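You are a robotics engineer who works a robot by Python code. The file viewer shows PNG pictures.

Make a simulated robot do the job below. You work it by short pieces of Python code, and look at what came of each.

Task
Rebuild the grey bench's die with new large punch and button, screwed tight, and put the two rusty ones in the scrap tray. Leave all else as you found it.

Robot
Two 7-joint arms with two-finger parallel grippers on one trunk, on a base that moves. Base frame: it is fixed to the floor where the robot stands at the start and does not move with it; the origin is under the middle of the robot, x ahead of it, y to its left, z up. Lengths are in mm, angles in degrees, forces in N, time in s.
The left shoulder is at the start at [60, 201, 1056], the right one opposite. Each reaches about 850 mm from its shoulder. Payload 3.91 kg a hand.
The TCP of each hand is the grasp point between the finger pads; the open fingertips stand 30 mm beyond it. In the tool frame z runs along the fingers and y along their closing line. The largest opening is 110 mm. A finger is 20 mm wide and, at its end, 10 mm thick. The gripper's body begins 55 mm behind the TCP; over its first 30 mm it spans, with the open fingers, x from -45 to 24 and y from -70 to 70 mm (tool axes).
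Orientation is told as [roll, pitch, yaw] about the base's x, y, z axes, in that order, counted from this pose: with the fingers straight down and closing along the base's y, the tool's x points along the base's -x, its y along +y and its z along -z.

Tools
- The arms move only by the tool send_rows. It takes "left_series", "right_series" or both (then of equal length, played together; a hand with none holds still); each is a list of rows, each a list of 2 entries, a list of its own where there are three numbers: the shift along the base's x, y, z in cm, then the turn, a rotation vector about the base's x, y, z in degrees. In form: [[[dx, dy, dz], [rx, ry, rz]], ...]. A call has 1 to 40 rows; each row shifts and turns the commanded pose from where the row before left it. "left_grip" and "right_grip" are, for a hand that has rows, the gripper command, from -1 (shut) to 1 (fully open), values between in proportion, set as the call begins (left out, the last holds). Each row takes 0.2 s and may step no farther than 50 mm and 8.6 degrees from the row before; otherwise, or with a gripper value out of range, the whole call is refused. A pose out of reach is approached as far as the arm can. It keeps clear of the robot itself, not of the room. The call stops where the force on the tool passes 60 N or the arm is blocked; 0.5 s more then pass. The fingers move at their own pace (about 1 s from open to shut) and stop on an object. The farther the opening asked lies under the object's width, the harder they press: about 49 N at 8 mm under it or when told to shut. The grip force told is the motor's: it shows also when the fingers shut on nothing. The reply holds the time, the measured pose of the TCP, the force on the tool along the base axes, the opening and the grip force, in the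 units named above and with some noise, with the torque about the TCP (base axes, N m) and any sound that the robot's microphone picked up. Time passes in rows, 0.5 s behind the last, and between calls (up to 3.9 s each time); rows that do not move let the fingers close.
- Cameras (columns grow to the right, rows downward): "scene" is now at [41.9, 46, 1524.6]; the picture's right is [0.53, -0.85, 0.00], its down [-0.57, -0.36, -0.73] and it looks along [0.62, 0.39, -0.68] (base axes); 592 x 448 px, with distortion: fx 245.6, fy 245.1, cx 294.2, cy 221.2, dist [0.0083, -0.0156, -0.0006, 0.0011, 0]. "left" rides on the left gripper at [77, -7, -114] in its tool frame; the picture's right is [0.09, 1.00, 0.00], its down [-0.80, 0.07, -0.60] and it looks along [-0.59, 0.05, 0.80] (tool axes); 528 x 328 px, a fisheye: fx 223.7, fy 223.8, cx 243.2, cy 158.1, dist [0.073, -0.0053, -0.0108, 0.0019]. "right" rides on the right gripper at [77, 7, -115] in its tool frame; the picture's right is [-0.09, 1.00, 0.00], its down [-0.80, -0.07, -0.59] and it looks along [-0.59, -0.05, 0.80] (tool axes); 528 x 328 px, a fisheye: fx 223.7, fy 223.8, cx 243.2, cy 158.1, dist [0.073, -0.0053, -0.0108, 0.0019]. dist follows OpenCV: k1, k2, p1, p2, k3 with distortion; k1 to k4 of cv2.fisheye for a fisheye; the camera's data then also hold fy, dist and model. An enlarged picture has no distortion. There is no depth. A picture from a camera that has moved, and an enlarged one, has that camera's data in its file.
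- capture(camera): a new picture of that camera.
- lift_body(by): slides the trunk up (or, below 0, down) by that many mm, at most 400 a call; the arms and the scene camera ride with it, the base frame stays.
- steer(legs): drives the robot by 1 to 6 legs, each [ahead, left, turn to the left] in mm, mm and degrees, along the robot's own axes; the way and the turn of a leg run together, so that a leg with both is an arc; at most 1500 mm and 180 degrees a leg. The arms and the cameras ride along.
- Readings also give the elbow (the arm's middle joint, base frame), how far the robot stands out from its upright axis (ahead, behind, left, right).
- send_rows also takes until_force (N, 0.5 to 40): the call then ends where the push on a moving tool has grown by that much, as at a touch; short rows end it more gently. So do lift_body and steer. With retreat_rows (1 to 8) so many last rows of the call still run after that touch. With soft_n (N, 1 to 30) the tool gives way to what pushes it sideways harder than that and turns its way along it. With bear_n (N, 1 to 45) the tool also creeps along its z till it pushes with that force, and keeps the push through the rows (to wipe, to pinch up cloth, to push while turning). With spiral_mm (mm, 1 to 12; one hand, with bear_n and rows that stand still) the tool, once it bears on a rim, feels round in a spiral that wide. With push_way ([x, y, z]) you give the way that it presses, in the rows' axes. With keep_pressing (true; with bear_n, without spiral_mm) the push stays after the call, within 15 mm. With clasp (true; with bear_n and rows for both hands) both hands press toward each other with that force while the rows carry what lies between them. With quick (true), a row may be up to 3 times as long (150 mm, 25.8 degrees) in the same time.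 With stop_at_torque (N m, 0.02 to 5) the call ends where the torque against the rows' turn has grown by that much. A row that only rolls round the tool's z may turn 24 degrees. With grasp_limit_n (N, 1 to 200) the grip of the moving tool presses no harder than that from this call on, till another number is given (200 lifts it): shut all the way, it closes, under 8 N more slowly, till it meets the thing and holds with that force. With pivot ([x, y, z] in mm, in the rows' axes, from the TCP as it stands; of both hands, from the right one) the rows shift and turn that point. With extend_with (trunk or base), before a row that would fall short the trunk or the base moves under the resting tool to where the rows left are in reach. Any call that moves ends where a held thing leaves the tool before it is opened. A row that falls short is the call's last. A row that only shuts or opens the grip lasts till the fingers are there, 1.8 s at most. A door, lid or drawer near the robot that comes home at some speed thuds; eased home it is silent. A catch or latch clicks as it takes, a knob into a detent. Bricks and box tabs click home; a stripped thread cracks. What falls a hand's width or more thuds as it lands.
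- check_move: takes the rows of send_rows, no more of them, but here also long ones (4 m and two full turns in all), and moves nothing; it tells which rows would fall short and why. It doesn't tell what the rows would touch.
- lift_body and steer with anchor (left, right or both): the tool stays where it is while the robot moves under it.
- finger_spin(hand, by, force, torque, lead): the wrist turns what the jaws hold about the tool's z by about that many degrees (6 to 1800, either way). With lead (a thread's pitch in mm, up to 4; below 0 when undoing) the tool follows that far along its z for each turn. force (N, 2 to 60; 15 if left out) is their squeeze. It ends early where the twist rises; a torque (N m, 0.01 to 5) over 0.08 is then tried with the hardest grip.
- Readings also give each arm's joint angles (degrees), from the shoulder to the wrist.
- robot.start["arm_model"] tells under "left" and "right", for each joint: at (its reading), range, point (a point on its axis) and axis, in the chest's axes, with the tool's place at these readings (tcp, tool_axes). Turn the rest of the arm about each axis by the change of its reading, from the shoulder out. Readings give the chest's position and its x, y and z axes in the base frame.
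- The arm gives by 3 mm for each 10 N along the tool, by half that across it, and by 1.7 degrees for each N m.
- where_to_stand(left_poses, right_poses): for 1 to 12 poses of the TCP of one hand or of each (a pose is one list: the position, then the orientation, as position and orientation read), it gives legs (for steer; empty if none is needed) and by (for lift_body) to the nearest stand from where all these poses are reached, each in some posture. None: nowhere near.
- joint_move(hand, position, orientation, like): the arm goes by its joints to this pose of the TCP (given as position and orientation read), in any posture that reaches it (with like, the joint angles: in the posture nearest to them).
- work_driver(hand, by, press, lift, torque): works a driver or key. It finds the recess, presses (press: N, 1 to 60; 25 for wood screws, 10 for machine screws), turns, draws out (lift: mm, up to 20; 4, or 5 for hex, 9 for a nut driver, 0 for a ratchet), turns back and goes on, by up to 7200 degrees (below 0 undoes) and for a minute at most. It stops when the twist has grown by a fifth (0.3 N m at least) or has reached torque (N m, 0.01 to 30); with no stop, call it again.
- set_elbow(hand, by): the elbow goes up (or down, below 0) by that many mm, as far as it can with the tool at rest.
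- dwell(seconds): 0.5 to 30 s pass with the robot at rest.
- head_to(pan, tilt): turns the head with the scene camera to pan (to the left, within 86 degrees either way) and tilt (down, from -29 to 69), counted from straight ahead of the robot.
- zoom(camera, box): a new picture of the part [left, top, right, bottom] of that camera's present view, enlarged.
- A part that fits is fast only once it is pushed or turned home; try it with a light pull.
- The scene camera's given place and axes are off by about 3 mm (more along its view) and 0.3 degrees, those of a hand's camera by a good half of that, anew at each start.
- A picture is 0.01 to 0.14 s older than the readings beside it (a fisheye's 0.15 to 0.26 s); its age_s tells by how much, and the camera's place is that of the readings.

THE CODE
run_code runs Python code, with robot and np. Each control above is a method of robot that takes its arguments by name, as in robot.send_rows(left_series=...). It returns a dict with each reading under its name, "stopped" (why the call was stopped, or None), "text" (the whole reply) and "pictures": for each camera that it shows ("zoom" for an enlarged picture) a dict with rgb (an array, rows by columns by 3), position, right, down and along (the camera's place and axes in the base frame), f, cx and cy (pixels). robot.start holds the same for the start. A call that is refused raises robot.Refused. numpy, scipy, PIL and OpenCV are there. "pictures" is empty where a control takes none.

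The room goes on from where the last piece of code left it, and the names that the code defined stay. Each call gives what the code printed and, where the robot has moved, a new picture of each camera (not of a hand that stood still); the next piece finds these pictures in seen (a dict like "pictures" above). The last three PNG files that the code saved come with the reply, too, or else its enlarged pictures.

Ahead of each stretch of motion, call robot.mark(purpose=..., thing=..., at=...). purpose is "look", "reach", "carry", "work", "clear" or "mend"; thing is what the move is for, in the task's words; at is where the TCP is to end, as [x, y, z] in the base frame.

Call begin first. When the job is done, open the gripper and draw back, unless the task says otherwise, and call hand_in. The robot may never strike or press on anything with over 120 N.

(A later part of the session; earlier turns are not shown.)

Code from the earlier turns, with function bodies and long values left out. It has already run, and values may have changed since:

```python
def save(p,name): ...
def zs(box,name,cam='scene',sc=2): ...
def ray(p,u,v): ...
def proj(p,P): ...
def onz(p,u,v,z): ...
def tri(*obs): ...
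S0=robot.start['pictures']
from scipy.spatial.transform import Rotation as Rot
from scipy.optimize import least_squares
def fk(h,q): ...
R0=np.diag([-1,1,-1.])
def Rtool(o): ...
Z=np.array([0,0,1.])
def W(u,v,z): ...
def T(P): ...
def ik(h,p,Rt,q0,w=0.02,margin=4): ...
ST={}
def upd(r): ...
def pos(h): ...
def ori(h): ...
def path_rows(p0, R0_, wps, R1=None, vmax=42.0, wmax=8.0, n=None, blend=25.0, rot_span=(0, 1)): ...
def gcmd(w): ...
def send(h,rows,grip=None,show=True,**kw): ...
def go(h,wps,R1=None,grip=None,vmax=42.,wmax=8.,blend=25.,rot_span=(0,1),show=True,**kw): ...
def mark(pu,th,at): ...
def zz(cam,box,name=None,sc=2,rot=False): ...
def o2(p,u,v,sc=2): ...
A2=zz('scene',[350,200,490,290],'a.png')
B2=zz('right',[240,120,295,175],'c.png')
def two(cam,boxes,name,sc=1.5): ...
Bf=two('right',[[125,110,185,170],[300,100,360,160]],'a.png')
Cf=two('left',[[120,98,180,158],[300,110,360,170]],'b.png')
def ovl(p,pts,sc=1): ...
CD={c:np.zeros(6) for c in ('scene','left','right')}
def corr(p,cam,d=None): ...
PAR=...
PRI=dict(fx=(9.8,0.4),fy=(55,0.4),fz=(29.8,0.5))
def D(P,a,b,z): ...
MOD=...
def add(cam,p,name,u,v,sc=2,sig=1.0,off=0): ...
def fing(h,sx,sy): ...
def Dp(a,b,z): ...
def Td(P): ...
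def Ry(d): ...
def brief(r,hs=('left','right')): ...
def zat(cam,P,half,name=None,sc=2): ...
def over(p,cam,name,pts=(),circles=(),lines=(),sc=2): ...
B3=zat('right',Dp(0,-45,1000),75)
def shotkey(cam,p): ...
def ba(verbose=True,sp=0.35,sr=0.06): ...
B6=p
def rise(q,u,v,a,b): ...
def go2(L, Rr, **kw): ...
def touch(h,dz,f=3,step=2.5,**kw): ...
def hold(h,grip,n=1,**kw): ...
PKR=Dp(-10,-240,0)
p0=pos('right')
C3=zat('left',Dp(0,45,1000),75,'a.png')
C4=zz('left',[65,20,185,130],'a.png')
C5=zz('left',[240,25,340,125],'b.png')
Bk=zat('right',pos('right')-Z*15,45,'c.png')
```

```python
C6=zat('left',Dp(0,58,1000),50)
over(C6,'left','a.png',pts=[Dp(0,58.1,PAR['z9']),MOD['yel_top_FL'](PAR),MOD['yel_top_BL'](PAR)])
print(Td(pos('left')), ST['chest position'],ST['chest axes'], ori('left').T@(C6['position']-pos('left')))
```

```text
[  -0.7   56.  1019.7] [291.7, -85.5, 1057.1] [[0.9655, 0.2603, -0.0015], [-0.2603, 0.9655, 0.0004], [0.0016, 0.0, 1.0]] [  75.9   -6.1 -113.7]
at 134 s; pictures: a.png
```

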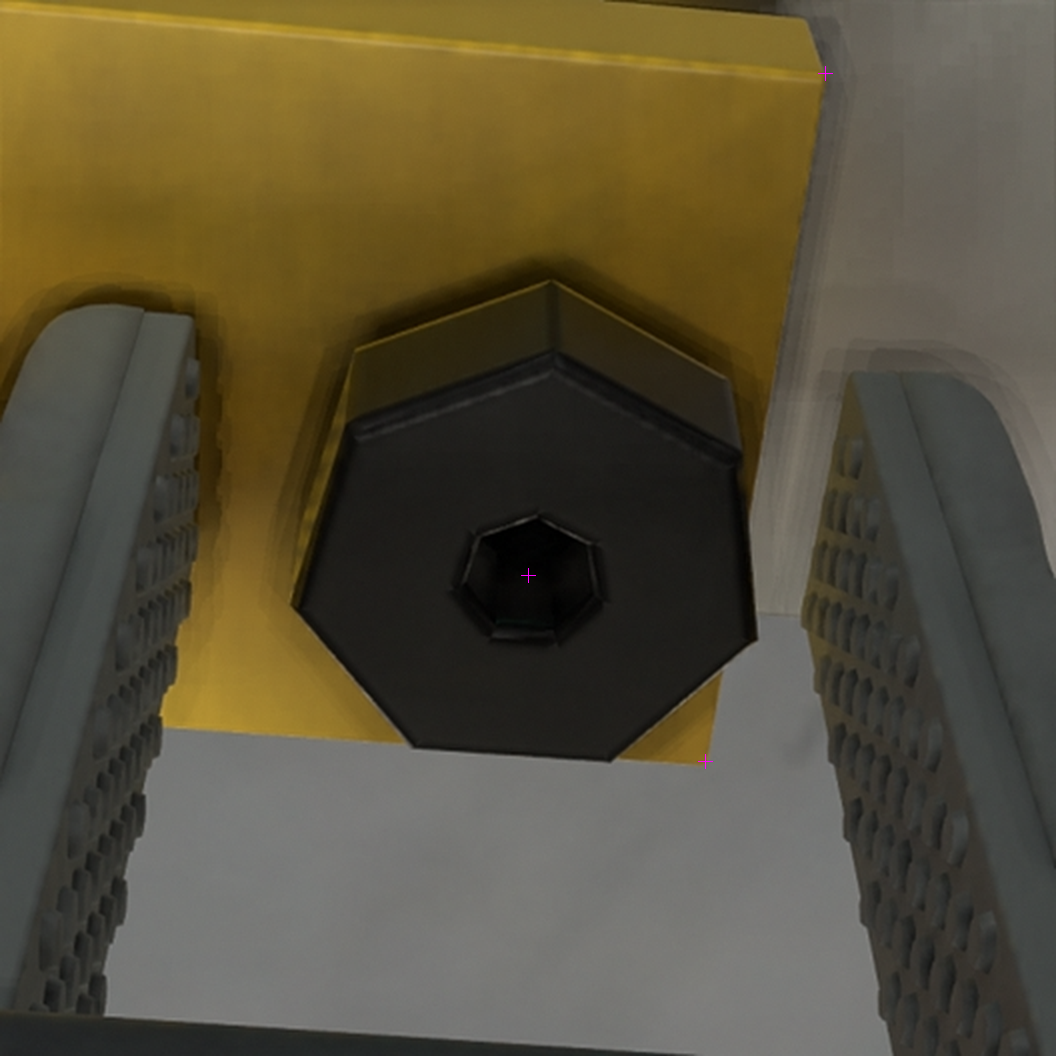

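```python
for i in range(3):
    r=robot.capture(camera='left'); print(r['text'][:300], r['pictures']['left']['position'], list(r.keys()))
# tool pose as given by the camera's pose and the fingertip corners in the picture
q=corr(C6,'left')
for u,v in [(192,317),(851,373)]: print(Td(onz(q,(u+.5)/2-.5,(v+.5)/2-.5,1019.7-29.8)))
for h,pp,rr in [('left',S0['left'],robot.start),('right',S0['right'],robot.start),('left',seen['left'],ST),('right',seen['right'],ST)]:
    Rt=Rtool(rr[h+'_orientation']); Rc=np.stack([pp['right'],pp['down'],pp['along']],1)
    print(h,np.round(Rt.T@(pp['position']-np.array(rr[h+'_position'])),2).tolist(),np.round(Rot.from_matrix(Rt.T@Rc).as_rotvec(degrees=True),2).tolist())
```

```text
taken [ 588.1   45.7 1133.3] ['stopped', 'text', 'taken', 'pictures']
taken [ 588.1   45.7 1133.3] ['stopped', 'text', 'taken', 'pictures']
taken [ 588.1   45.7 1133.3] ['stopped', 'text', 'taken', 'pictures']
[ -9.5  34.6 989.9]
[ -9.4  79.4 989.9]
left [78.1, -5.8, -113.06] [-29.34, -27.02, 81.86]
right [77.51, 5.06, -115.01] [-27.57, -30.08, 91.39]
left [75.86, -6.09, -113.72] [-29.52, -27.01, 81.83]
right [77.77, 7.15, -115.43] [-27.69, -30.17, 91.49]
at 134 s; pictures: none, as the robot has not moved
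```

```python
def Rcam(p): return np.stack([p['right'],p['down'],p['along']],1).astype(float)
RCT={}; TCT={}
samples={'left':[(S0['left'],robot.start['left_orientation']),(seen['left'],ST['left_orientation']),(Cf[0],[-0.1,0.0,15.2])],
         'right':[(S0['right'],robot.start['right_orientation']),(seen['right'],ST['right_orientation']),(Bf[0],[-0.1,0.1,15.0]),(B3,[0.1,0,15.0]),(B6,[0,-.1,-164.9]),(Bk,[0.4,0.1,105.1])]}
FO={'right':[(Bf[0],370,132,1,-55,1),(Bf[0],425,303,-1,-55,1),(Bf[1],668-528,117,1,55,1),(Bf[1],646-528,302,-1,55,1)],
    'left':[(Cf[0],415,120,1,-55,1),(Cf[0],439,303,-1,-55,1),(Cf[1],702-528,112,1,55,1),(Cf[1],642-528,289,-1,55,1)]}
def fitmount():
  for h in ('left','right'):
    RCT[h]=Rot.from_matrix([Rcam(corr(p,h)).T@Rtool(o) for p,o in samples[h]]).mean().as_matrix()
    def f(t):
        r=[]
        for p,u,v,sx,y,sc in FO[h]:
            c=t+RCT[h]@np.array([sx*PAR['fx'],y+np.sign(y)*(PAR['fy']-55),PAR['fz']])
            r+=[c[0]/c[2]*p['f']+p['cx']-((u+.5)/sc-.5),c[1]/c[2]*p['f']+p['cy']-((v+.5)/sc-.5)]
        return r
    s=least_squares(f,[0,0,130.]); TCT[h]=s.x; print(h,'cam in tool',np.round(-RCT[h].T@s.x,2).tolist(),s.fun)
fitmount()
def tcp_of(p,h):
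    q=corr(p,h); return q['position']+Rcam(q)@TCT[h]
for p,h,n in [(C6,'left','read -0.7 56 1019.7'),(C3,'left','read .6 57.5 1071.2'),(B3,'right','read .7 -58.5 1070.2'),(B6,'right','read 1 -57.9 1020.1'),(Bk,'right','read -10.9 -240.2 882.7')]: print(n,Td(tcp_of(p,h)))
def pz(p,h,u,v,z,sc=2): return onz(corr(p,h),(u+.5)/sc-.5,(v+.5)/sc-.5,z)
print('knob - tcp',Td(pz(C6,'left',531,579,PAR['z9']))-Td(tcp_of(C6,'left')))
print('held knob',Td(pz(Bk,'right',554,520,tcp_of(Bk,'right')[2]-14.5))-Td(tcp_of(Bk,'right')))
```

```text
left cam in tool [74.99, -7.1, -112.69] [-0.2  0.7  0.1  1.5 -0.5 -1.2  0.7 -0.9]
right cam in tool [78.15, 8.4, -114.8] [-1.4 -0.4  1.4  0.4  0.2  1.  -0.1 -1. ]
read -0.7 56 1019.7 [   0.3   57.2 1019. ]
read .6 57.5 1071.2 [   0.1   58.3 1071.4]
read .7 -58.5 1070.2 [   0.5  -58.7 1069.8]
read 1 -57.9 1020.1 [   0.5  -60.1 1020.2]
read -10.9 -240.2 882.7 [ -12.9 -242.1  882.5]
knob - tcp [ -0.    1.1 -14.8]
held knob [  0.2   0.4 -14.5]
at 134 s; pictures: none, as the robot has not moved
```

```python
def dvec(a,b,z=0): return Dp(a,b,z)-Dp(0,0,0)
def nudge(h,a,b,z=0,grip=None,**kw): return send(h,[[[float(x)/10 for x in dvec(a,b,z)],[0,0,0]]],grip,**kw)
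mark('work','left knob of the die',Dp(0,58,1025))
nudge('left',0,1.2,0,show=False)
for i in range(3):
    r=upd(robot.finger_spin(hand='left',by=-1800,force=30 if i==0 else 20,lead=-1.25,**({'torque':1.5} if i==0 else {}))); brief(r,('left',))
    if r['stopped']: break
p=zat('left',pos('left')-Z*15,50,'a.png')
```

```text
t=198.3 stopped=None
 left abz=[   1.4   58.6 1022.9] ori=[-0.1, 0.0, -164.3] F=[0.7, 0.1, -0.8] M=[0.0, -0.04, 0.0] w=47.8 gf=0.0 j=[-79, 53, -79, 102, 35, 69, 172]
 fingers rolled: -900.0 | strokes: 6
t=255.5 stopped=it has come off its thread and is still held
 left abz=[  -0.1   58.8 1030.4] ori=[0.4, 0.1, -164.3] F=[0.4, 0.0, 0.9] M=[0.03, 0.01, -0.01] w=31.3 gf=17.9 j=[-81, 57, -84, 102, 38, 73, 169]
 fingers rolled: -720.0 | strokes: 5 | stopped: it has come off its thread and is still held
at 256 s; pictures: scene, left, a.png
```

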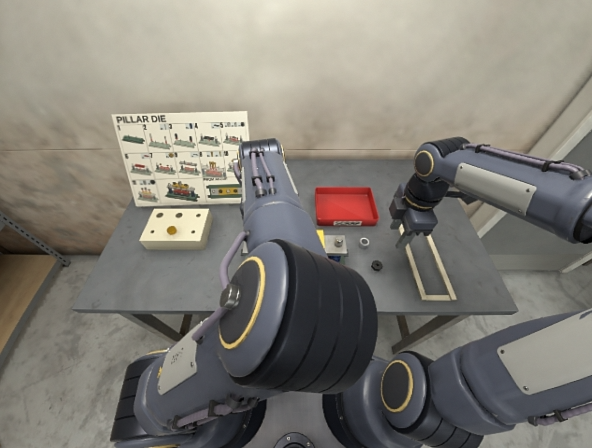

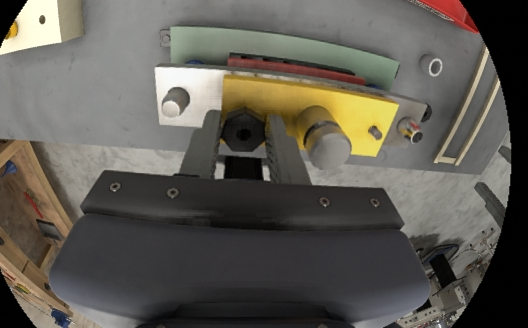

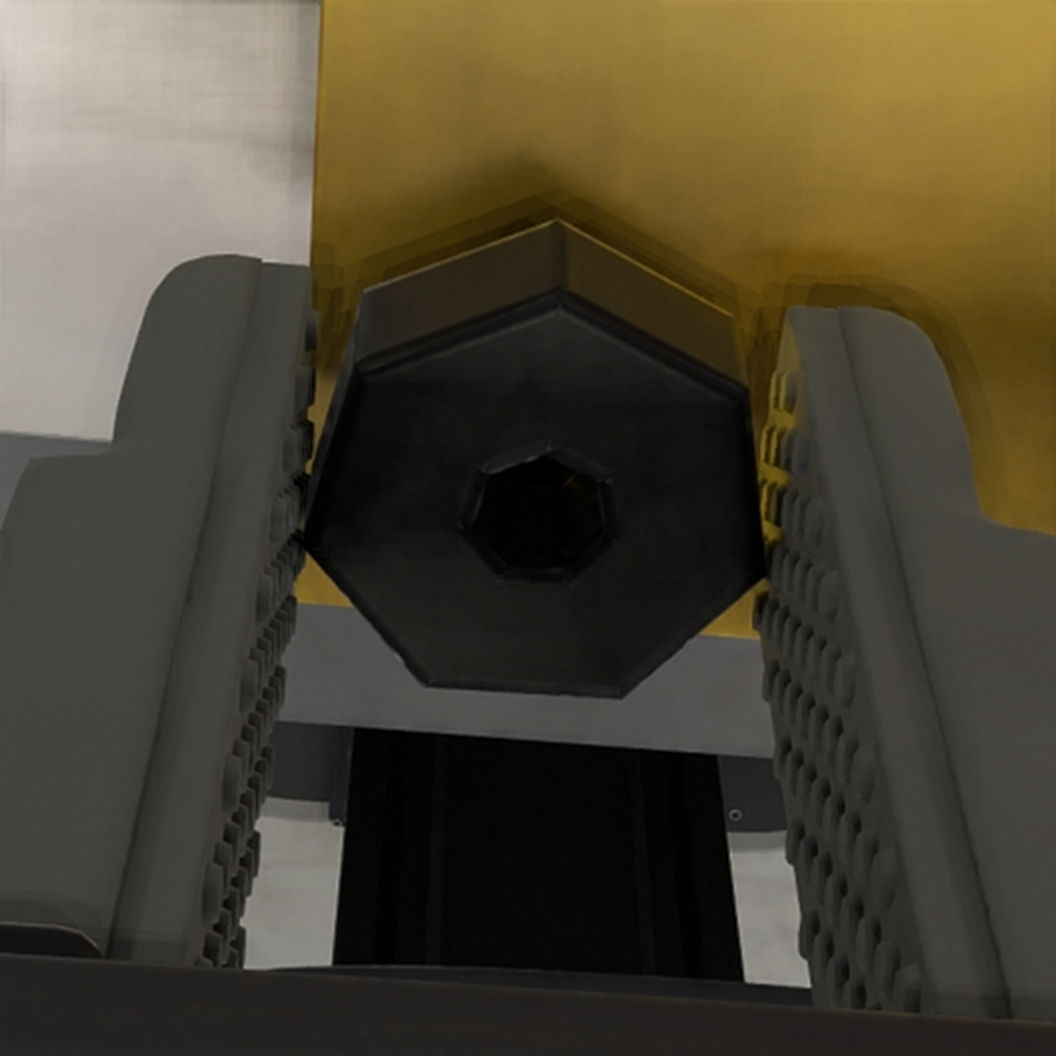

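```python
def path_rows(p0,R0_,wps,R1=None,vmax=42.,wmax=8.,n=None,blend=25.,rot_span=(0,1)):
    # R1: target rotation, or (target rotation, spin about z in degrees that sets the way round)
    P=[np.array(p0,float)]+[np.array(w,float) for w in wps]
    pts=[P[0]]
    for i in range(1,len(P)-1):
        a_,b_=P[i-1]-P[i],P[i+1]-P[i]; la,lb=np.linalg.norm(a_),np.linalg.norm(b_)
        if la<1e-6 or lb<1e-6: continue
        ra=min(blend,la*.5); rb=min(blend,lb*.5)
        A=P[i]+a_/la*ra; B=P[i]+b_/lb*rb
        for t in np.linspace(0,1,9): pts.append((1-t)**2*A+2*t*(1-t)*P[i]+t*t*B)
    pts.append(P[-1]); pts=np.array(pts)
    s=np.r_[0,np.cumsum(np.linalg.norm(np.diff(pts,axis=0),axis=1))]; Ltot=s[-1]
    spin=0.
    if isinstance(R1,tuple): R1,spin=R1
    Rz=lambda a:Rot.from_rotvec([0,0,a],degrees=True)
    rv=np.zeros(3) if R1 is None else (Rot.from_matrix(R1@R0_.T)*Rz(-spin)).as_rotvec(degrees=True)
    def build(n):
        k=min(3.,n/2.); t=np.arange(n)+.5
        v=np.minimum(1,np.minimum(t,n-t)/k); c=np.r_[0,np.cumsum(v)]; c/=c[-1]
        X=np.stack([np.interp(c*Ltot,s,pts[:,j]) for j in range(3)],1) if Ltot>1e-6 else np.tile(P[0],(n+1,1))
        cr=np.clip((c-rot_span[0])/(rot_span[1]-rot_span[0]),0,1)
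        Rs=[Rot.from_rotvec(rv*x,degrees=True)*Rz(spin*x) for x in cr]
        return np.diff(X,axis=0),np.array([(Rs[i+1]*Rs[i].inv()).as_rotvec(degrees=True) for i in range(n)])
    if n is None:
        n=2
        while True:
            d,w=build(n)
            if np.linalg.norm(d,axis=1).max()<=vmax and np.linalg.norm(w,axis=1).max()<=wmax: break
            n+=1
    d,w=build(n)
    return [[[float(x)/10 for x in a_],[float(x) for x in b_]] for a_,b_ in zip(d,w)]
Ck=p
print('held knob',Td(pz(Ck,'left',540,515,tcp_of(Ck,'left')[2]-14.5))-Td(tcp_of(Ck,'left')))
PKL=Dp(15,222,0); p0=pos('left')
rows=path_rows(p0,ori('left'),[p0+Z*42,PKL+Z*1060,PKL+Z*893],(Ry(0),-180),blend=40,rot_span=(0.05,0.95),wmax=8.4)
print(len(rows),robot.check_move(left_series=rows)['text'])
mark('carry','left knob of the die',PKL+Z*883)
send('left',rows)
r=touch('left',-16,f=3,step=2)
KLrest=(pos('left').copy(),ori('left').copy())
```

```text
held knob [  0.7   0.  -14.5]
27 every row is in reach
t=261.2 stopped=None
 left abz=[ 15.2 221.2 895.5] ori=[0.1, 0.3, 15.4] F=[0.0, 0.6, -0.2] M=[0.0, 0.0, -0.02] w=30.5 gf=46.7 j=[-30, 34, -39, 113, 1, 37, -4]
 left joints allow a turn about the tool's z of: [210.0, -230.0]
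t=263.0 stopped=stopped in row 7 (left hand): the force on the tool changed by as much as was asked; the commanded pose now lies on the row's line, as far along as the tool got
 left abz=[ 14.  220.8 884.8] ori=[0.1, 0.3, 15.4] F=[0.0, -0.5, -0.3] M=[-0.01, 0.03, -0.02] w=30.5 gf=46.8 j=[-29, 35, -38, 114, 2, 35, -4]
 left joints allow a turn about the tool's z of: [210.0, -230.0] | stopped in row 7 (left hand): the force on the tool changed by as much as was asked; the commanded pose now lies on the row's line, as far along as the tool got
at 263 s; pictures: scene, left
```

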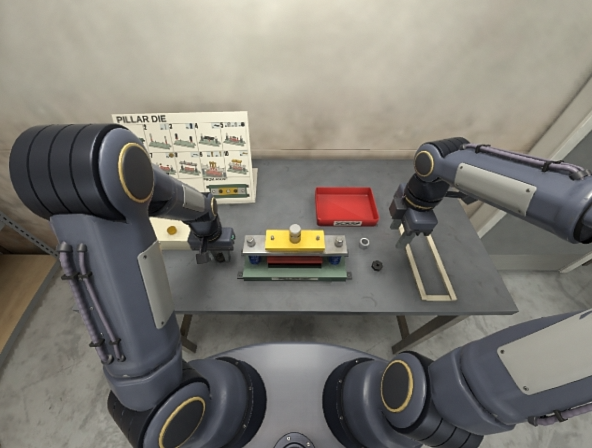

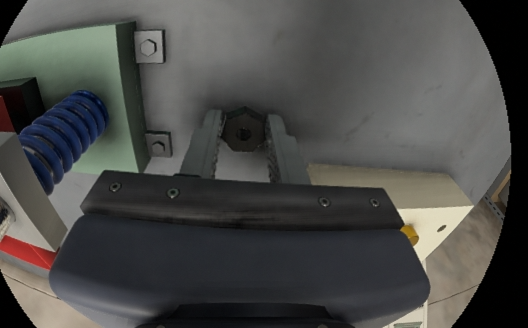

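```python
print(Td(tcp_of(seen['left'],'left')))
mark('clear','left knob of the die',PKL+Z*960)
hold('left',46,show=False)
mark('reach','yellow clamp plate of the die',Dp(0,0,1004.5))
p0=pos('left')
go('left',[p0+Z*175,Dp(0,40,1080),Dp(0,0,1045)],Ry(-90),grip=None,blend=45,rot_span=(0.25,0.9),show=True) if False else None
rows=path_rows(p0,ori('left'),[p0+Z*185,Dp(0,25,1075),Dp(0,0,1050)],Ry(-90),blend=45,rot_span=(0.2,0.95))
print(len(rows),robot.check_move(left_series=rows)['text'])
send('left',rows,grip=76)
C7=zat('left',Dp(0,20,984),95)
def plate(L,Wd,z,a=0,b=0): return [Dp(a+sa*Wd,b+sb*L,z) for sa,sb in ((-1,1),(-1,-1),(1,-1),(1,1),(-1,1))]
over(C7,'left','a.png',pts=[Dp(0,0,PAR['z11']),Dp(0,58.1,996.3),Dp(0,115.2,PAR['z10'])]+plate(75.1,27.7,PAR['z8']))
print(Td(tcp_of(C7,'left')))
```

```text
[ 13.9 221.6 884.7]
19 every row is in reach
t=268.0 stopped=None
 left abz=[   1.4   -0.8 1049.4] ori=[-0.2, 0.1, -75.1] F=[-0.1, 0.5, 0.6] M=[0.0, -0.03, -0.01] w=75.7 gf=0.1 j=[-49, 30, -17, 94, -8, 67, -52]
 left joints allow a turn about the tool's z of: [130.0, -280.0]
[   2.8    2.3 1050.4]
at 268 s; pictures: scene, left, a.png
```

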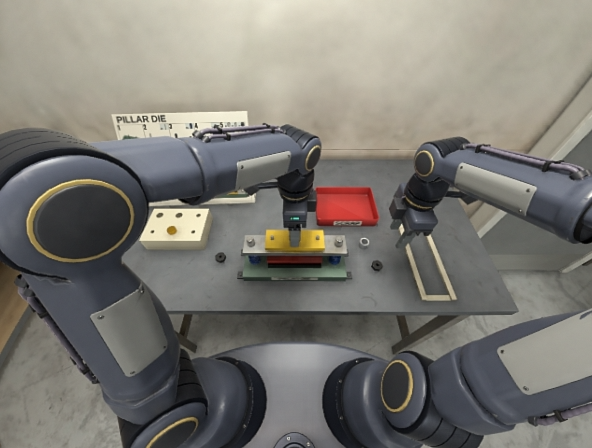

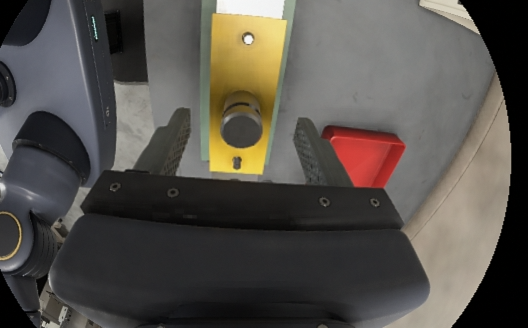

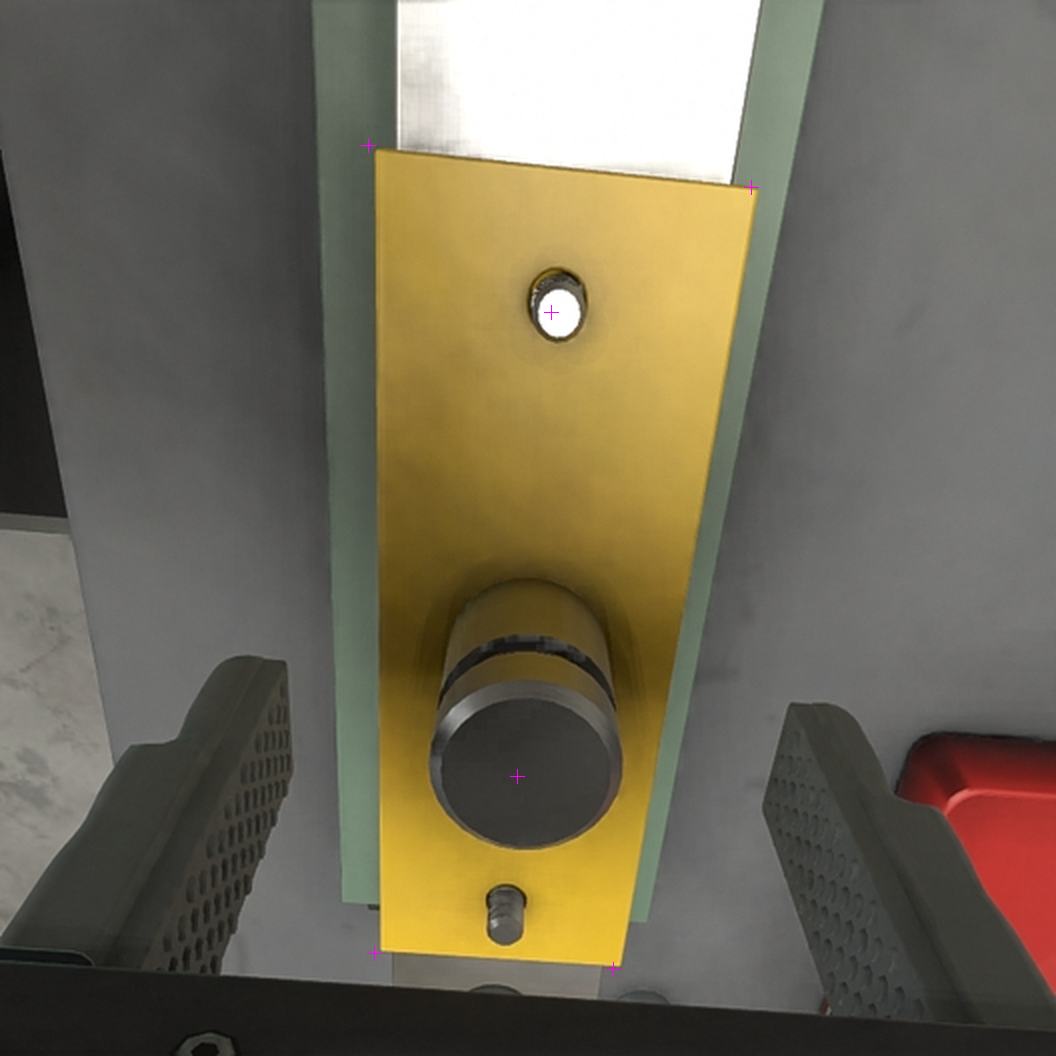

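```python
def pnp(p,h,obs,sc=2,sp=2.,sr=0.12,verbose=True):
    P3=np.array([MOD[o[0]](PAR) if isinstance(o[0],str) else o[0] for o in obs]); uv=np.array([[(o[1]+.5)/sc-.5,(o[2]+.5)/sc-.5] for o in obs])
    f=lambda d:np.r_[(proj(corr(p,h,CD[h]+d),P3)-uv).ravel()/0.8,d[:3]/sp,d[3:]/sr]
    s=least_squares(f,np.zeros(6)); q=corr(p,h,CD[h]+s.x)
    t=q['position']+Rcam(q)@TCT[h]; Rt=Rcam(q)@RCT[h]
    if verbose: print('pnp tcp',np.round(Td(t),2).tolist(),'ori',np.round(Rot.from_matrix(Rt@R0.T).as_euler('xyz',degrees=True),2).tolist(),'cam-derived',Td(tcp_of(p,h)),'read',Td(pos(h)),'res',np.round(np.abs(s.fun[:-6]).max(),1))
    return t,Rt,q
t,Rt,q=pnp(C7,'left',[('yel_top_FL',376,150),('yel_top_BL',758,188),('yel_top_FR',381,950),('yel_top_BR',621,966),('shank',526,775)])
d=Dp(0,0,1004.5)-t
mark('reach','yellow clamp plate of the die',Dp(0,0,1004.5))
go('left',[pos('left')+d*[1,1,0.3],pos('left')+d],Ry(-90),vmax=18)
C8=zat('left',Dp(0,20,984),95,'a.png')
```

```text
pnp tcp [1.49, 2.57, 1051.79] ori [-0.09, 0.06, -75.08] cam-derived [   2.8    2.3 1050.4] read [   1.4   -0.8 1049.4] res 1.1
t=269.1 stopped=None
 left abz=[  -1.3   -3.  1003. ] ori=[-0.2, -0.4, -75.1] F=[0.5, 0.1, 1.2] M=[-0.03, 0.0, 0.02] w=75.7 gf=0.2 j=[-48, 34, -17, 99, -7, 59, -52]
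 left joints allow a turn about the tool's z of: [160.0, -280.0]
at 269 s; pictures: scene, left, a.png
```

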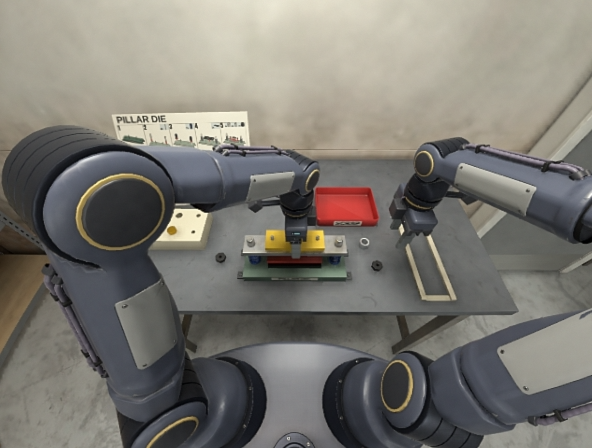

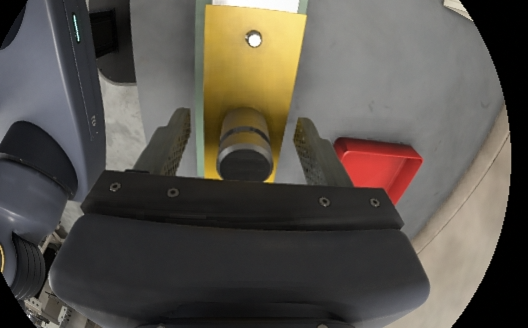

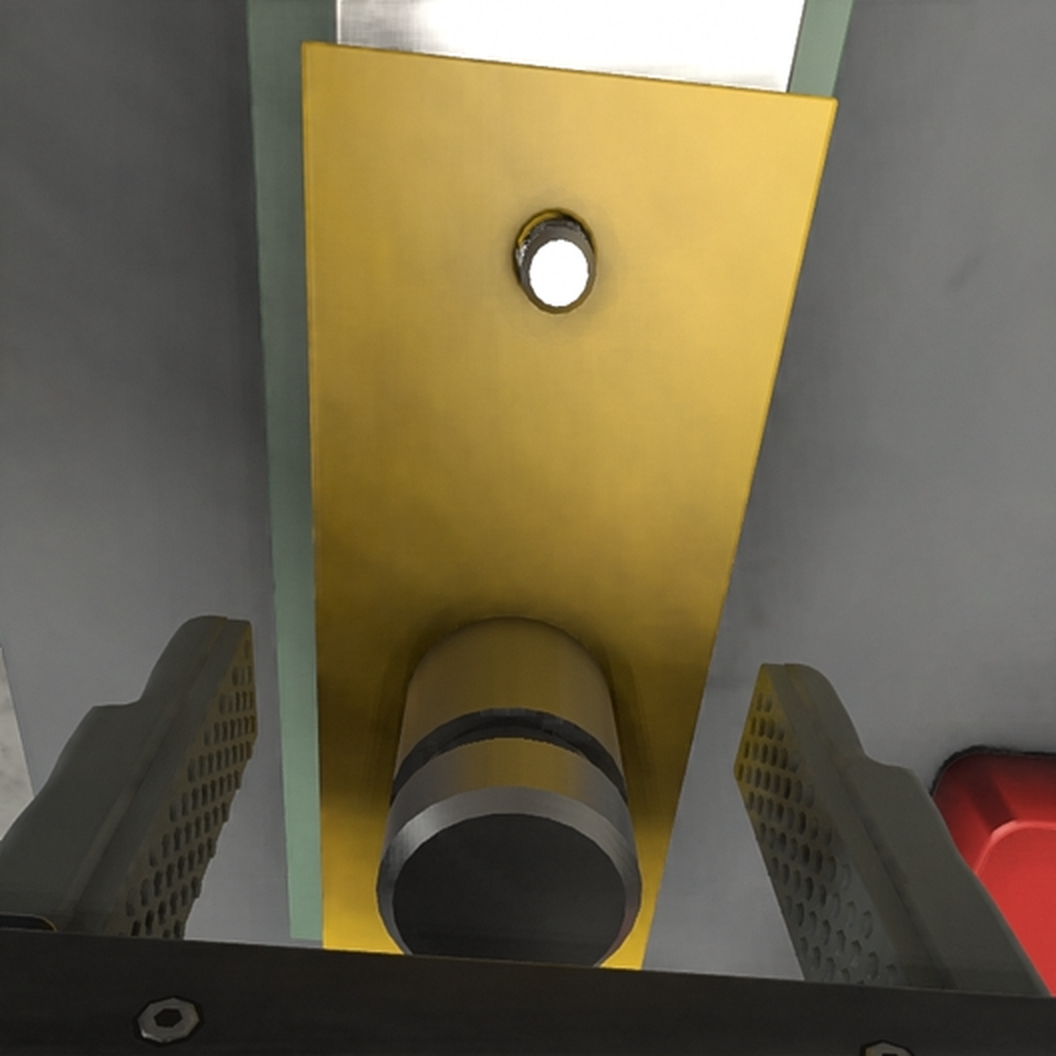

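```python
t,Rt,q=pnp(C8,'left',[('yel_top_FL',302,41),('yel_top_BL',839,98),('shank',510,897),(Dp(0,58.1,996.3),559,273)])
As=zat('scene',Dp(0,0,985),28,'a.png')
```

```text
pnp tcp [-0.34, -2.56, 1006.53] ori [-0.19, -0.49, -75.03] cam-derived [  -0.3   -2.2 1001.8] read [  -1.3   -3.  1003. ] res 2.1
at 269 s; pictures: a.png
```

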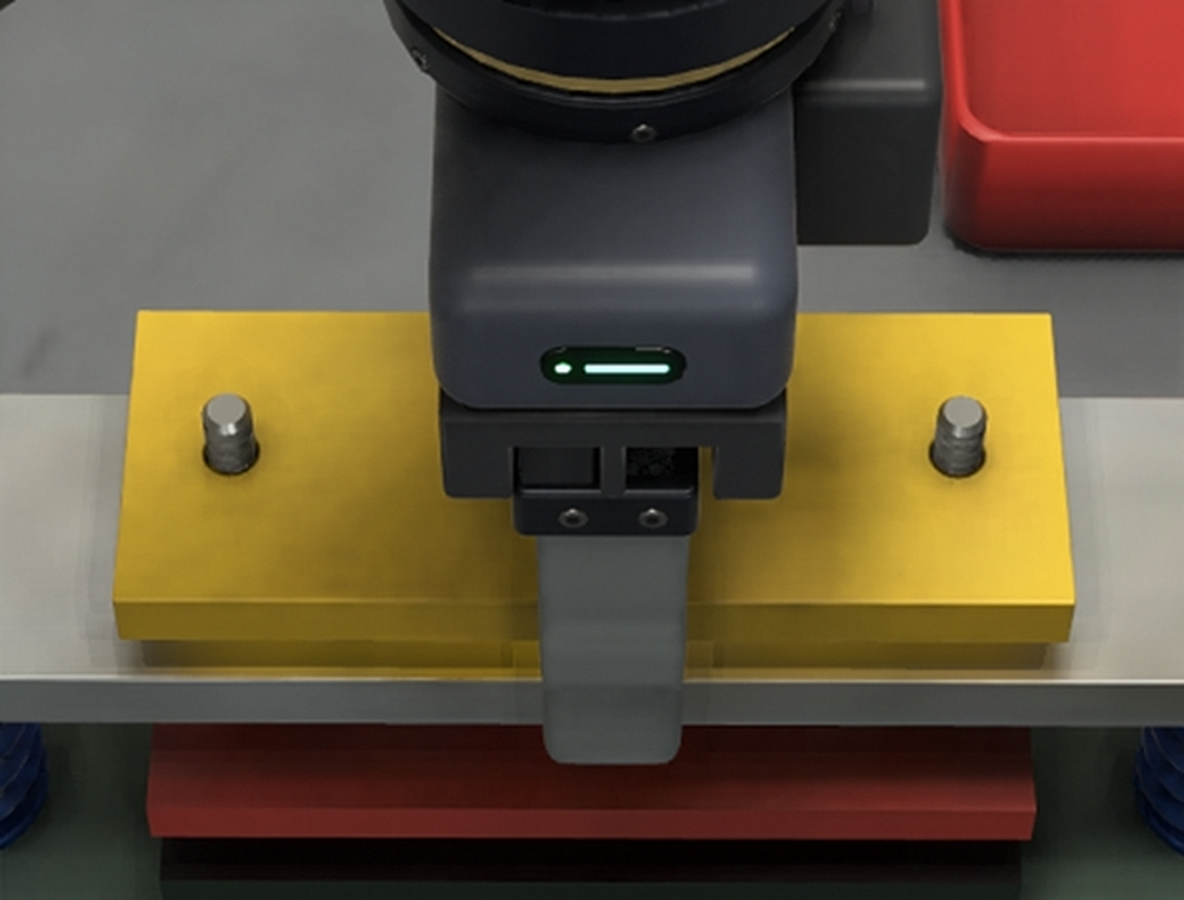

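```python
C9=zz('left',[0,0,10,10]) if False else zat('left',Dp(0,20,984),95)
print(C8['position'],C9['position'],C8['age_s'],C9['age_s'],C8['cx'],C9['cx'],C8['cy'],C9['cy'],np.abs(C8['rgb'].astype(float)-C9['rgb']).mean())
r=upd(robot.dwell(seconds=0.5)); brief(r,('left',))
C9=zat('left',Dp(0,20,984),95,'a.png')
print(C9['position'],Td(tcp_of(C9,'left')))
```

```text
[ 649.    88.2 1115.8] [ 649.    88.2 1115.8] 0.191 0.191 250.5 250.5 427.4 427.4 3.862964397765534
t=269.6 stopped=None
 left abz=[  -0.3   -4.1 1002.1] ori=[-0.2, -0.4, -75.0] F=[-0.7, -1.5, -0.6] M=[-0.02, 0.0, -0.02] w=75.7 gf=0.1 j=[-48, 34, -17, 99, -7, 59, -52]
[ 649.5   88.1 1115.6] [   0.3   -2.5 1001.7]
at 270 s; pictures: scene, a.png
```

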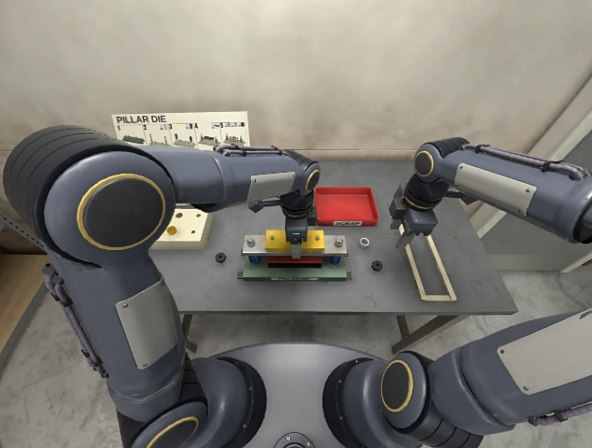

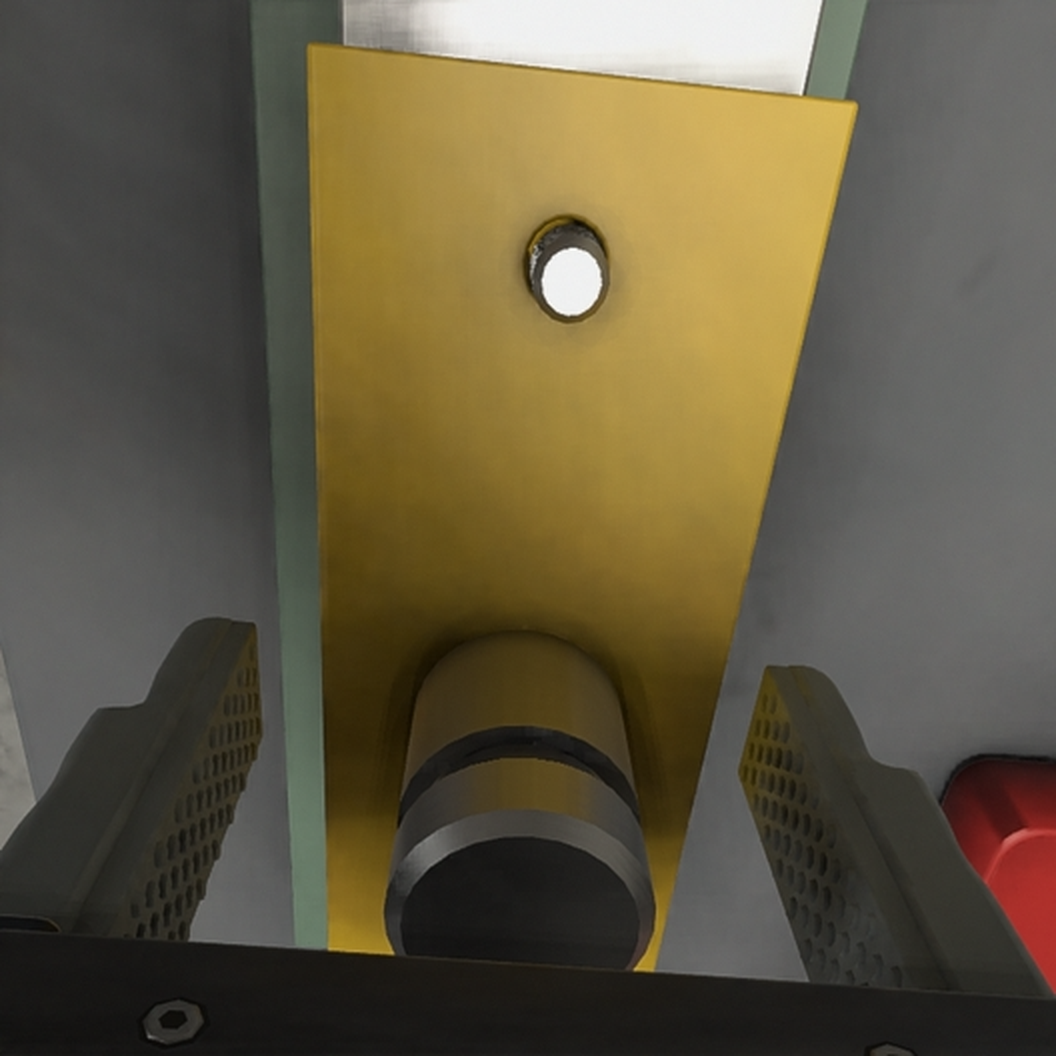

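```python
t,Rt,q=pnp(C9,'left',[('yel_top_FL',307,42),('yel_top_BL',860,101),('shank',520,926),(Dp(0,58.1,996.3),572,282)])
ZR=[[0,0,0],[0,0,0]]
def go(h,wps,R1=None,grip=None,vmax=42.,wmax=8.,blend=25.,rot_span=(0,1),show=True,settle=2,**kw):
    rows=path_rows(pos(h),ori(h),wps,R1,vmax,wmax,blend=blend,rot_span=rot_span)
    return send(h,rows+[ZR]*min(settle,40-len(rows)),grip,show,**kw)
def corrrow(h,d,R1=None,Rnow=None):
    rv=[0,0,0] if R1 is None else Rot.from_matrix(R1@(ori(h) if Rnow is None else Rnow).T).as_rotvec(degrees=True)
    return [[float(x)/10 for x in d],[float(x) for x in rv]]
send('left',[corrrow('left',Dp(0,0,1004.3)-t,Ry(-90)),ZR,ZR,ZR],grip=0)
```

```text
pnp tcp [-0.93, -2.59, 1002.08] ori [-0.16, -0.51, -75.02] cam-derived [   0.3   -2.5 1001.7] read [  -0.3   -4.1 1002.1] res 1.7
t=270.9 stopped=None
 left abz=[   0.5   -1.1 1006.5] ori=[0.3, 0.1, -75.0] F=[0.4, 0.2, -0.8] M=[-0.06, -0.02, -0.01] w=55.9 gf=48.3 j=[-49, 34, -18, 99, -8, 59, -52]
 left joints allow a turn about the tool's z of: [160.0, -280.0]
at 271 s; pictures: scene, left
```

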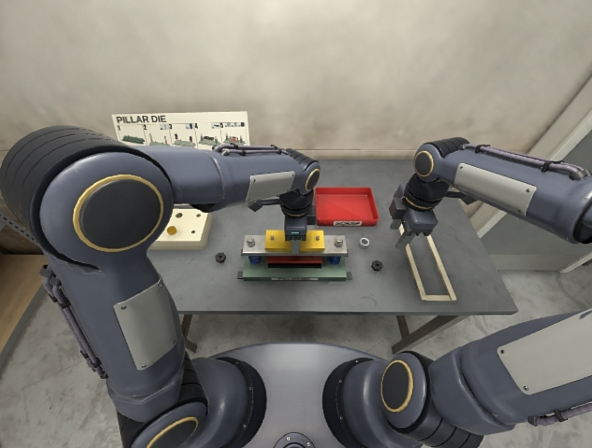

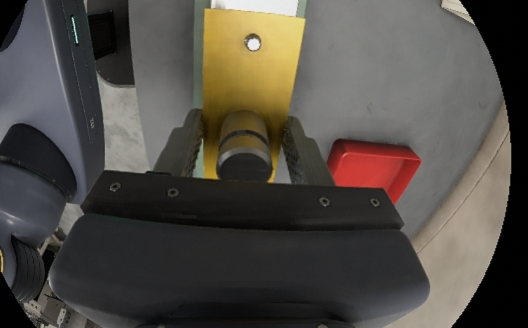

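```python
YREF=zat('left',Dp(0,20,984),95,'a.png'); Yseat=(pos('left').copy(),ori('left').copy()); print(Td(tcp_of(YREF,'left')))
mark('carry','yellow clamp plate of the die',Dp(-70,262,881))
r=go('left',[pos('left')+Z*36],None,vmax=8,settle=2)
Y2=zat('left',Dp(0,20,1015),95,'b.png')
As=zat('scene',Dp(0,0,985),28,'c.png')
```

```text
[   1.7   -0.  1003.8]
t=273.0 stopped=None
 left abz=[   1.2   -1.  1041.2] ori=[0.2, 0.2, -75.1] F=[0.0, 0.2, -10.6] M=[-0.02, -0.01, 0.0] w=55.9 gf=49.1 j=[-50, 31, -17, 95, -8, 66, -52]
 left joints allow a turn about the tool's z of: [140.0, -280.0]
at 273 s; pictures: scene, left, a.png, b.png, c.png
```

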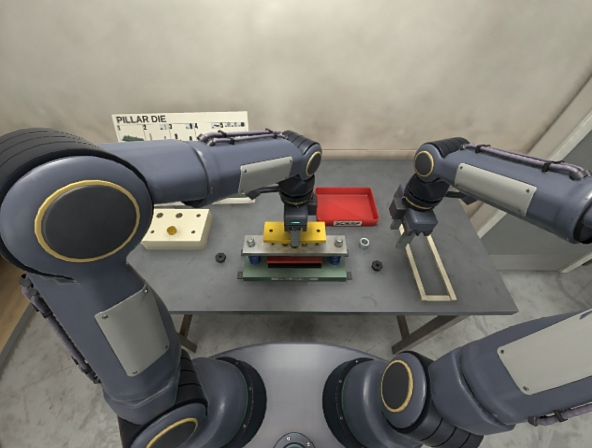

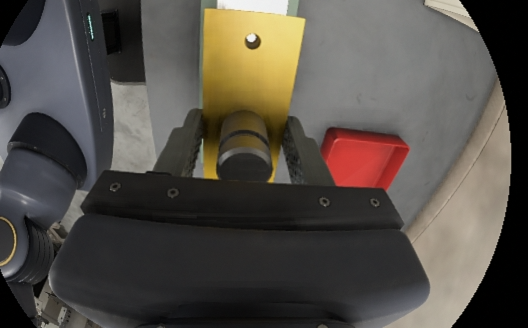

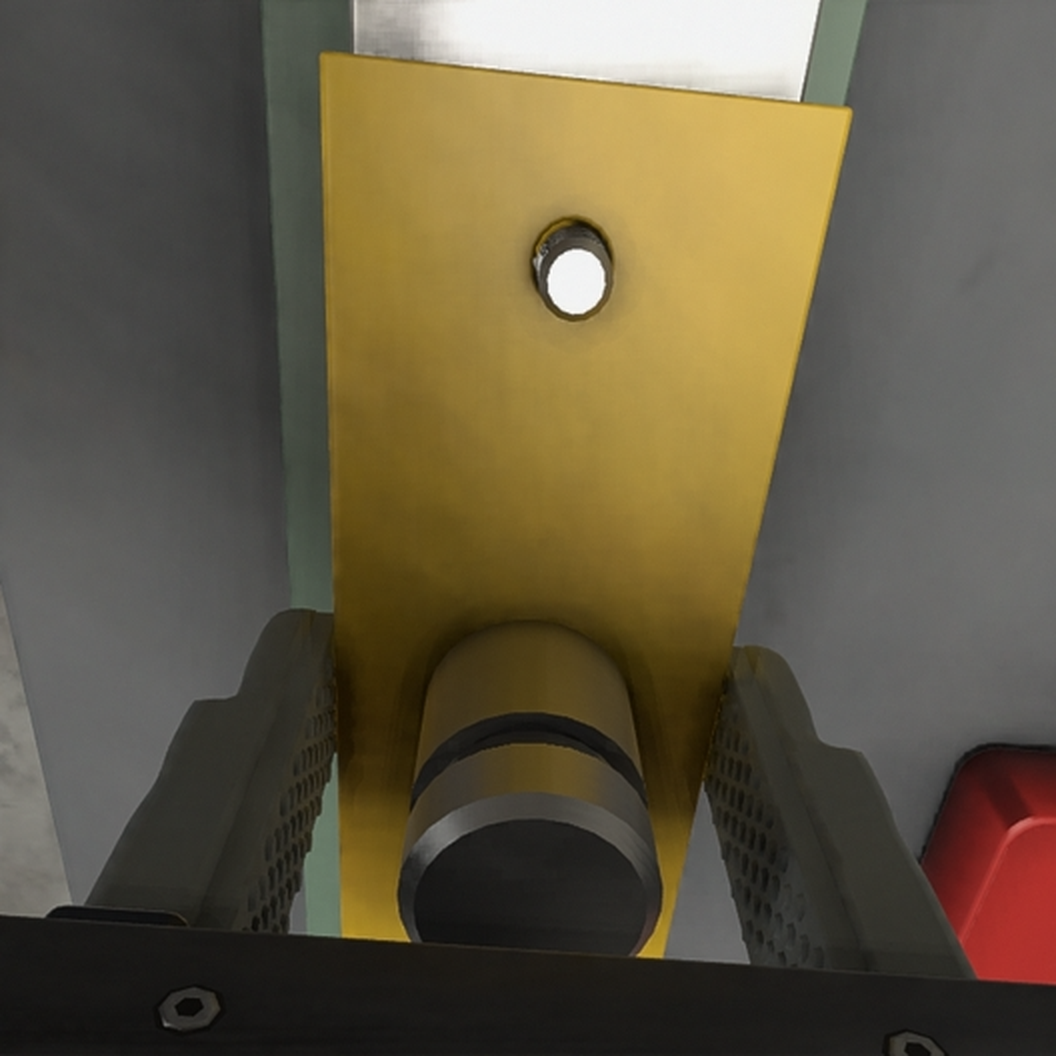

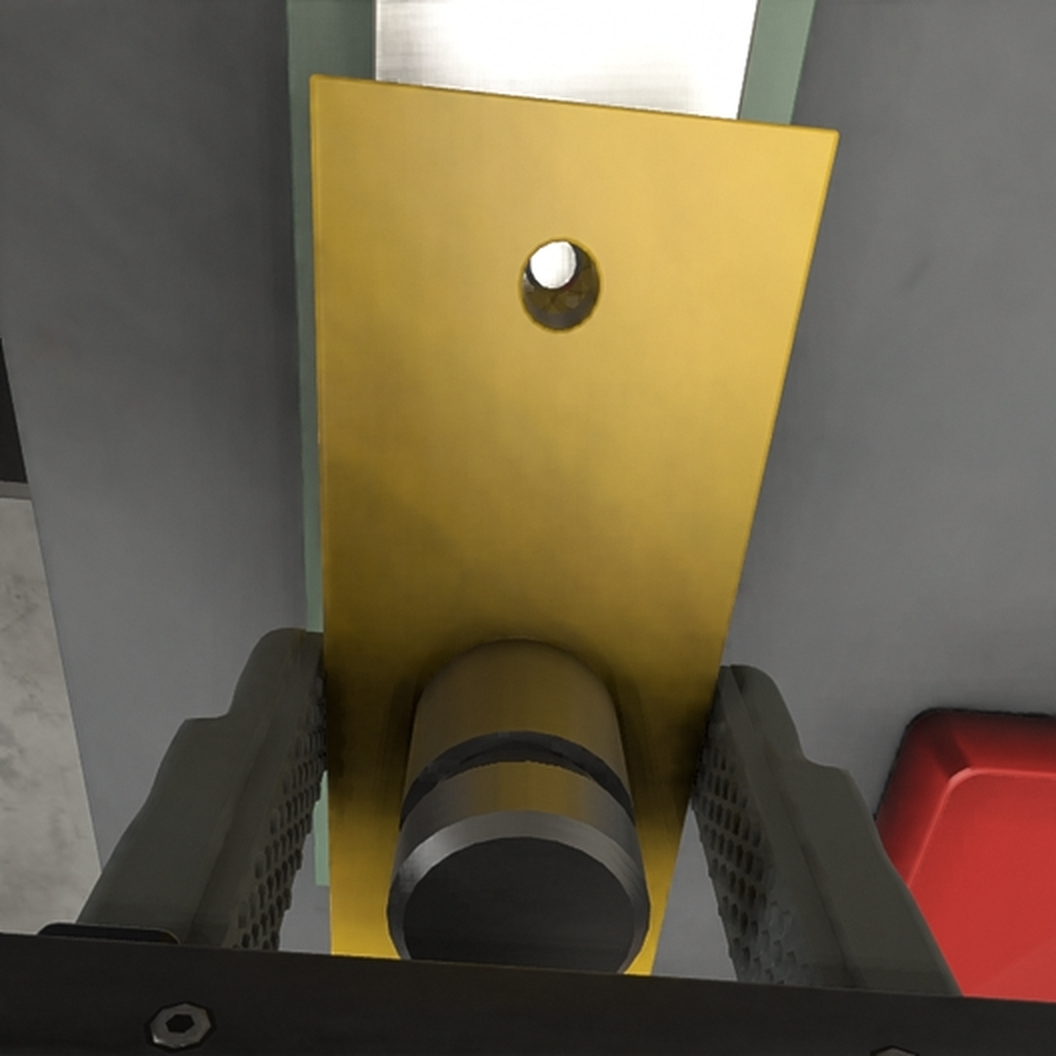

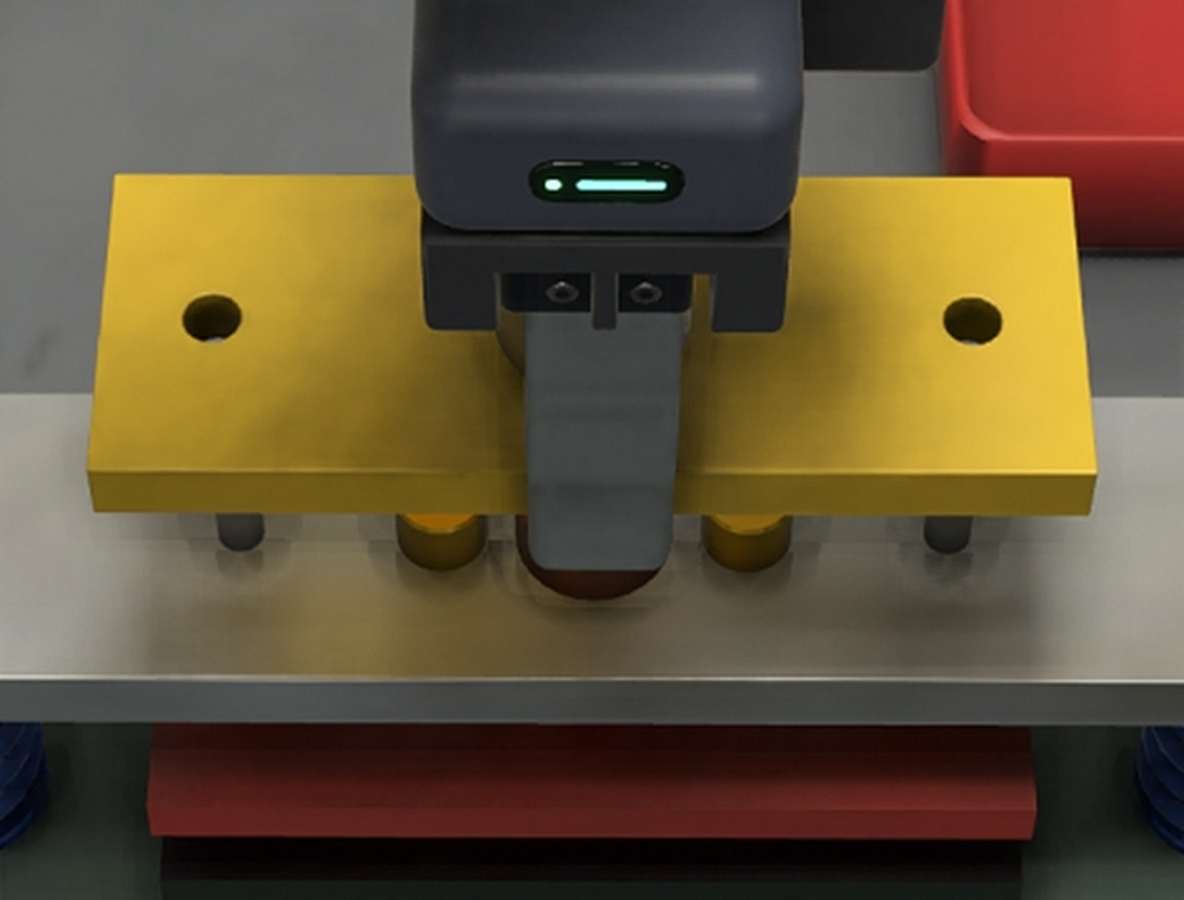

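```python
PY=Dp(-70,262,0)
mark('carry','yellow clamp plate of the die',PY+Z*881)
r=go2(dict(wps=[PY+Z*1048,PY+Z*892],R1=Ry(-90),blend=40,vmax=36),
      dict(wps=[Dp(0,-60,1065),Dp(0,0,1040)],R1=Ry(90),grip=40,delay=5))
r=touch('left',-18,f=5,step=2)
B9=zat('right',Dp(0,-15,970),90,'a.png')
Y3=zat('left',pos('left')+dvec(0,20,-20),95,'b.png')
```

```text
t=277.2 stopped=None
 left abz=[-71.4 263.5 891.6] ori=[0.1, 0.0, -74.6] F=[0.2, 0.3, -9.2] M=[0.02, 0.02, 0.01] w=55.9 gf=48.7 j=[-21, 21, -35, 129, -15, 29, -88]
 right abz=[  -1.    -1.  1037.4] ori=[-0.1, 0.0, 104.9] F=[-0.1, 0.3, 0.3] M=[0.04, -0.03, 0.01] w=39.7 gf=0.1 j=[-14, 33, 30, 96, -32, 72, -31]
 left joints allow a turn about the tool's z of: [100.0, -340.0] | right joints allow a turn about the tool's z of: [280.0, -160.0]
t=279.5 stopped=stopped in row 9 (left hand): the force on the tool changed by as much as was asked; the commanded pose now lies on the row's line, as far along as the tool got
 left abz=[-69.3 262.7 880.1] ori=[0.1, 0.2, -74.6] F=[0.2, 0.3, -9.3] M=[0.02, 0.02, -0.01] w=55.9 gf=48.5 j=[-20, 23, -35, 130, -14, 26, -88]
 left joints allow a turn about the tool's z of: [110.0, -340.0] | stopped in row 9 (left hand): the force on the tool changed by as much as was asked; the commanded pose now lies on the row's line, as far along as the tool got
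at 279 s; pictures: scene, right, left, a.png, b.png
```

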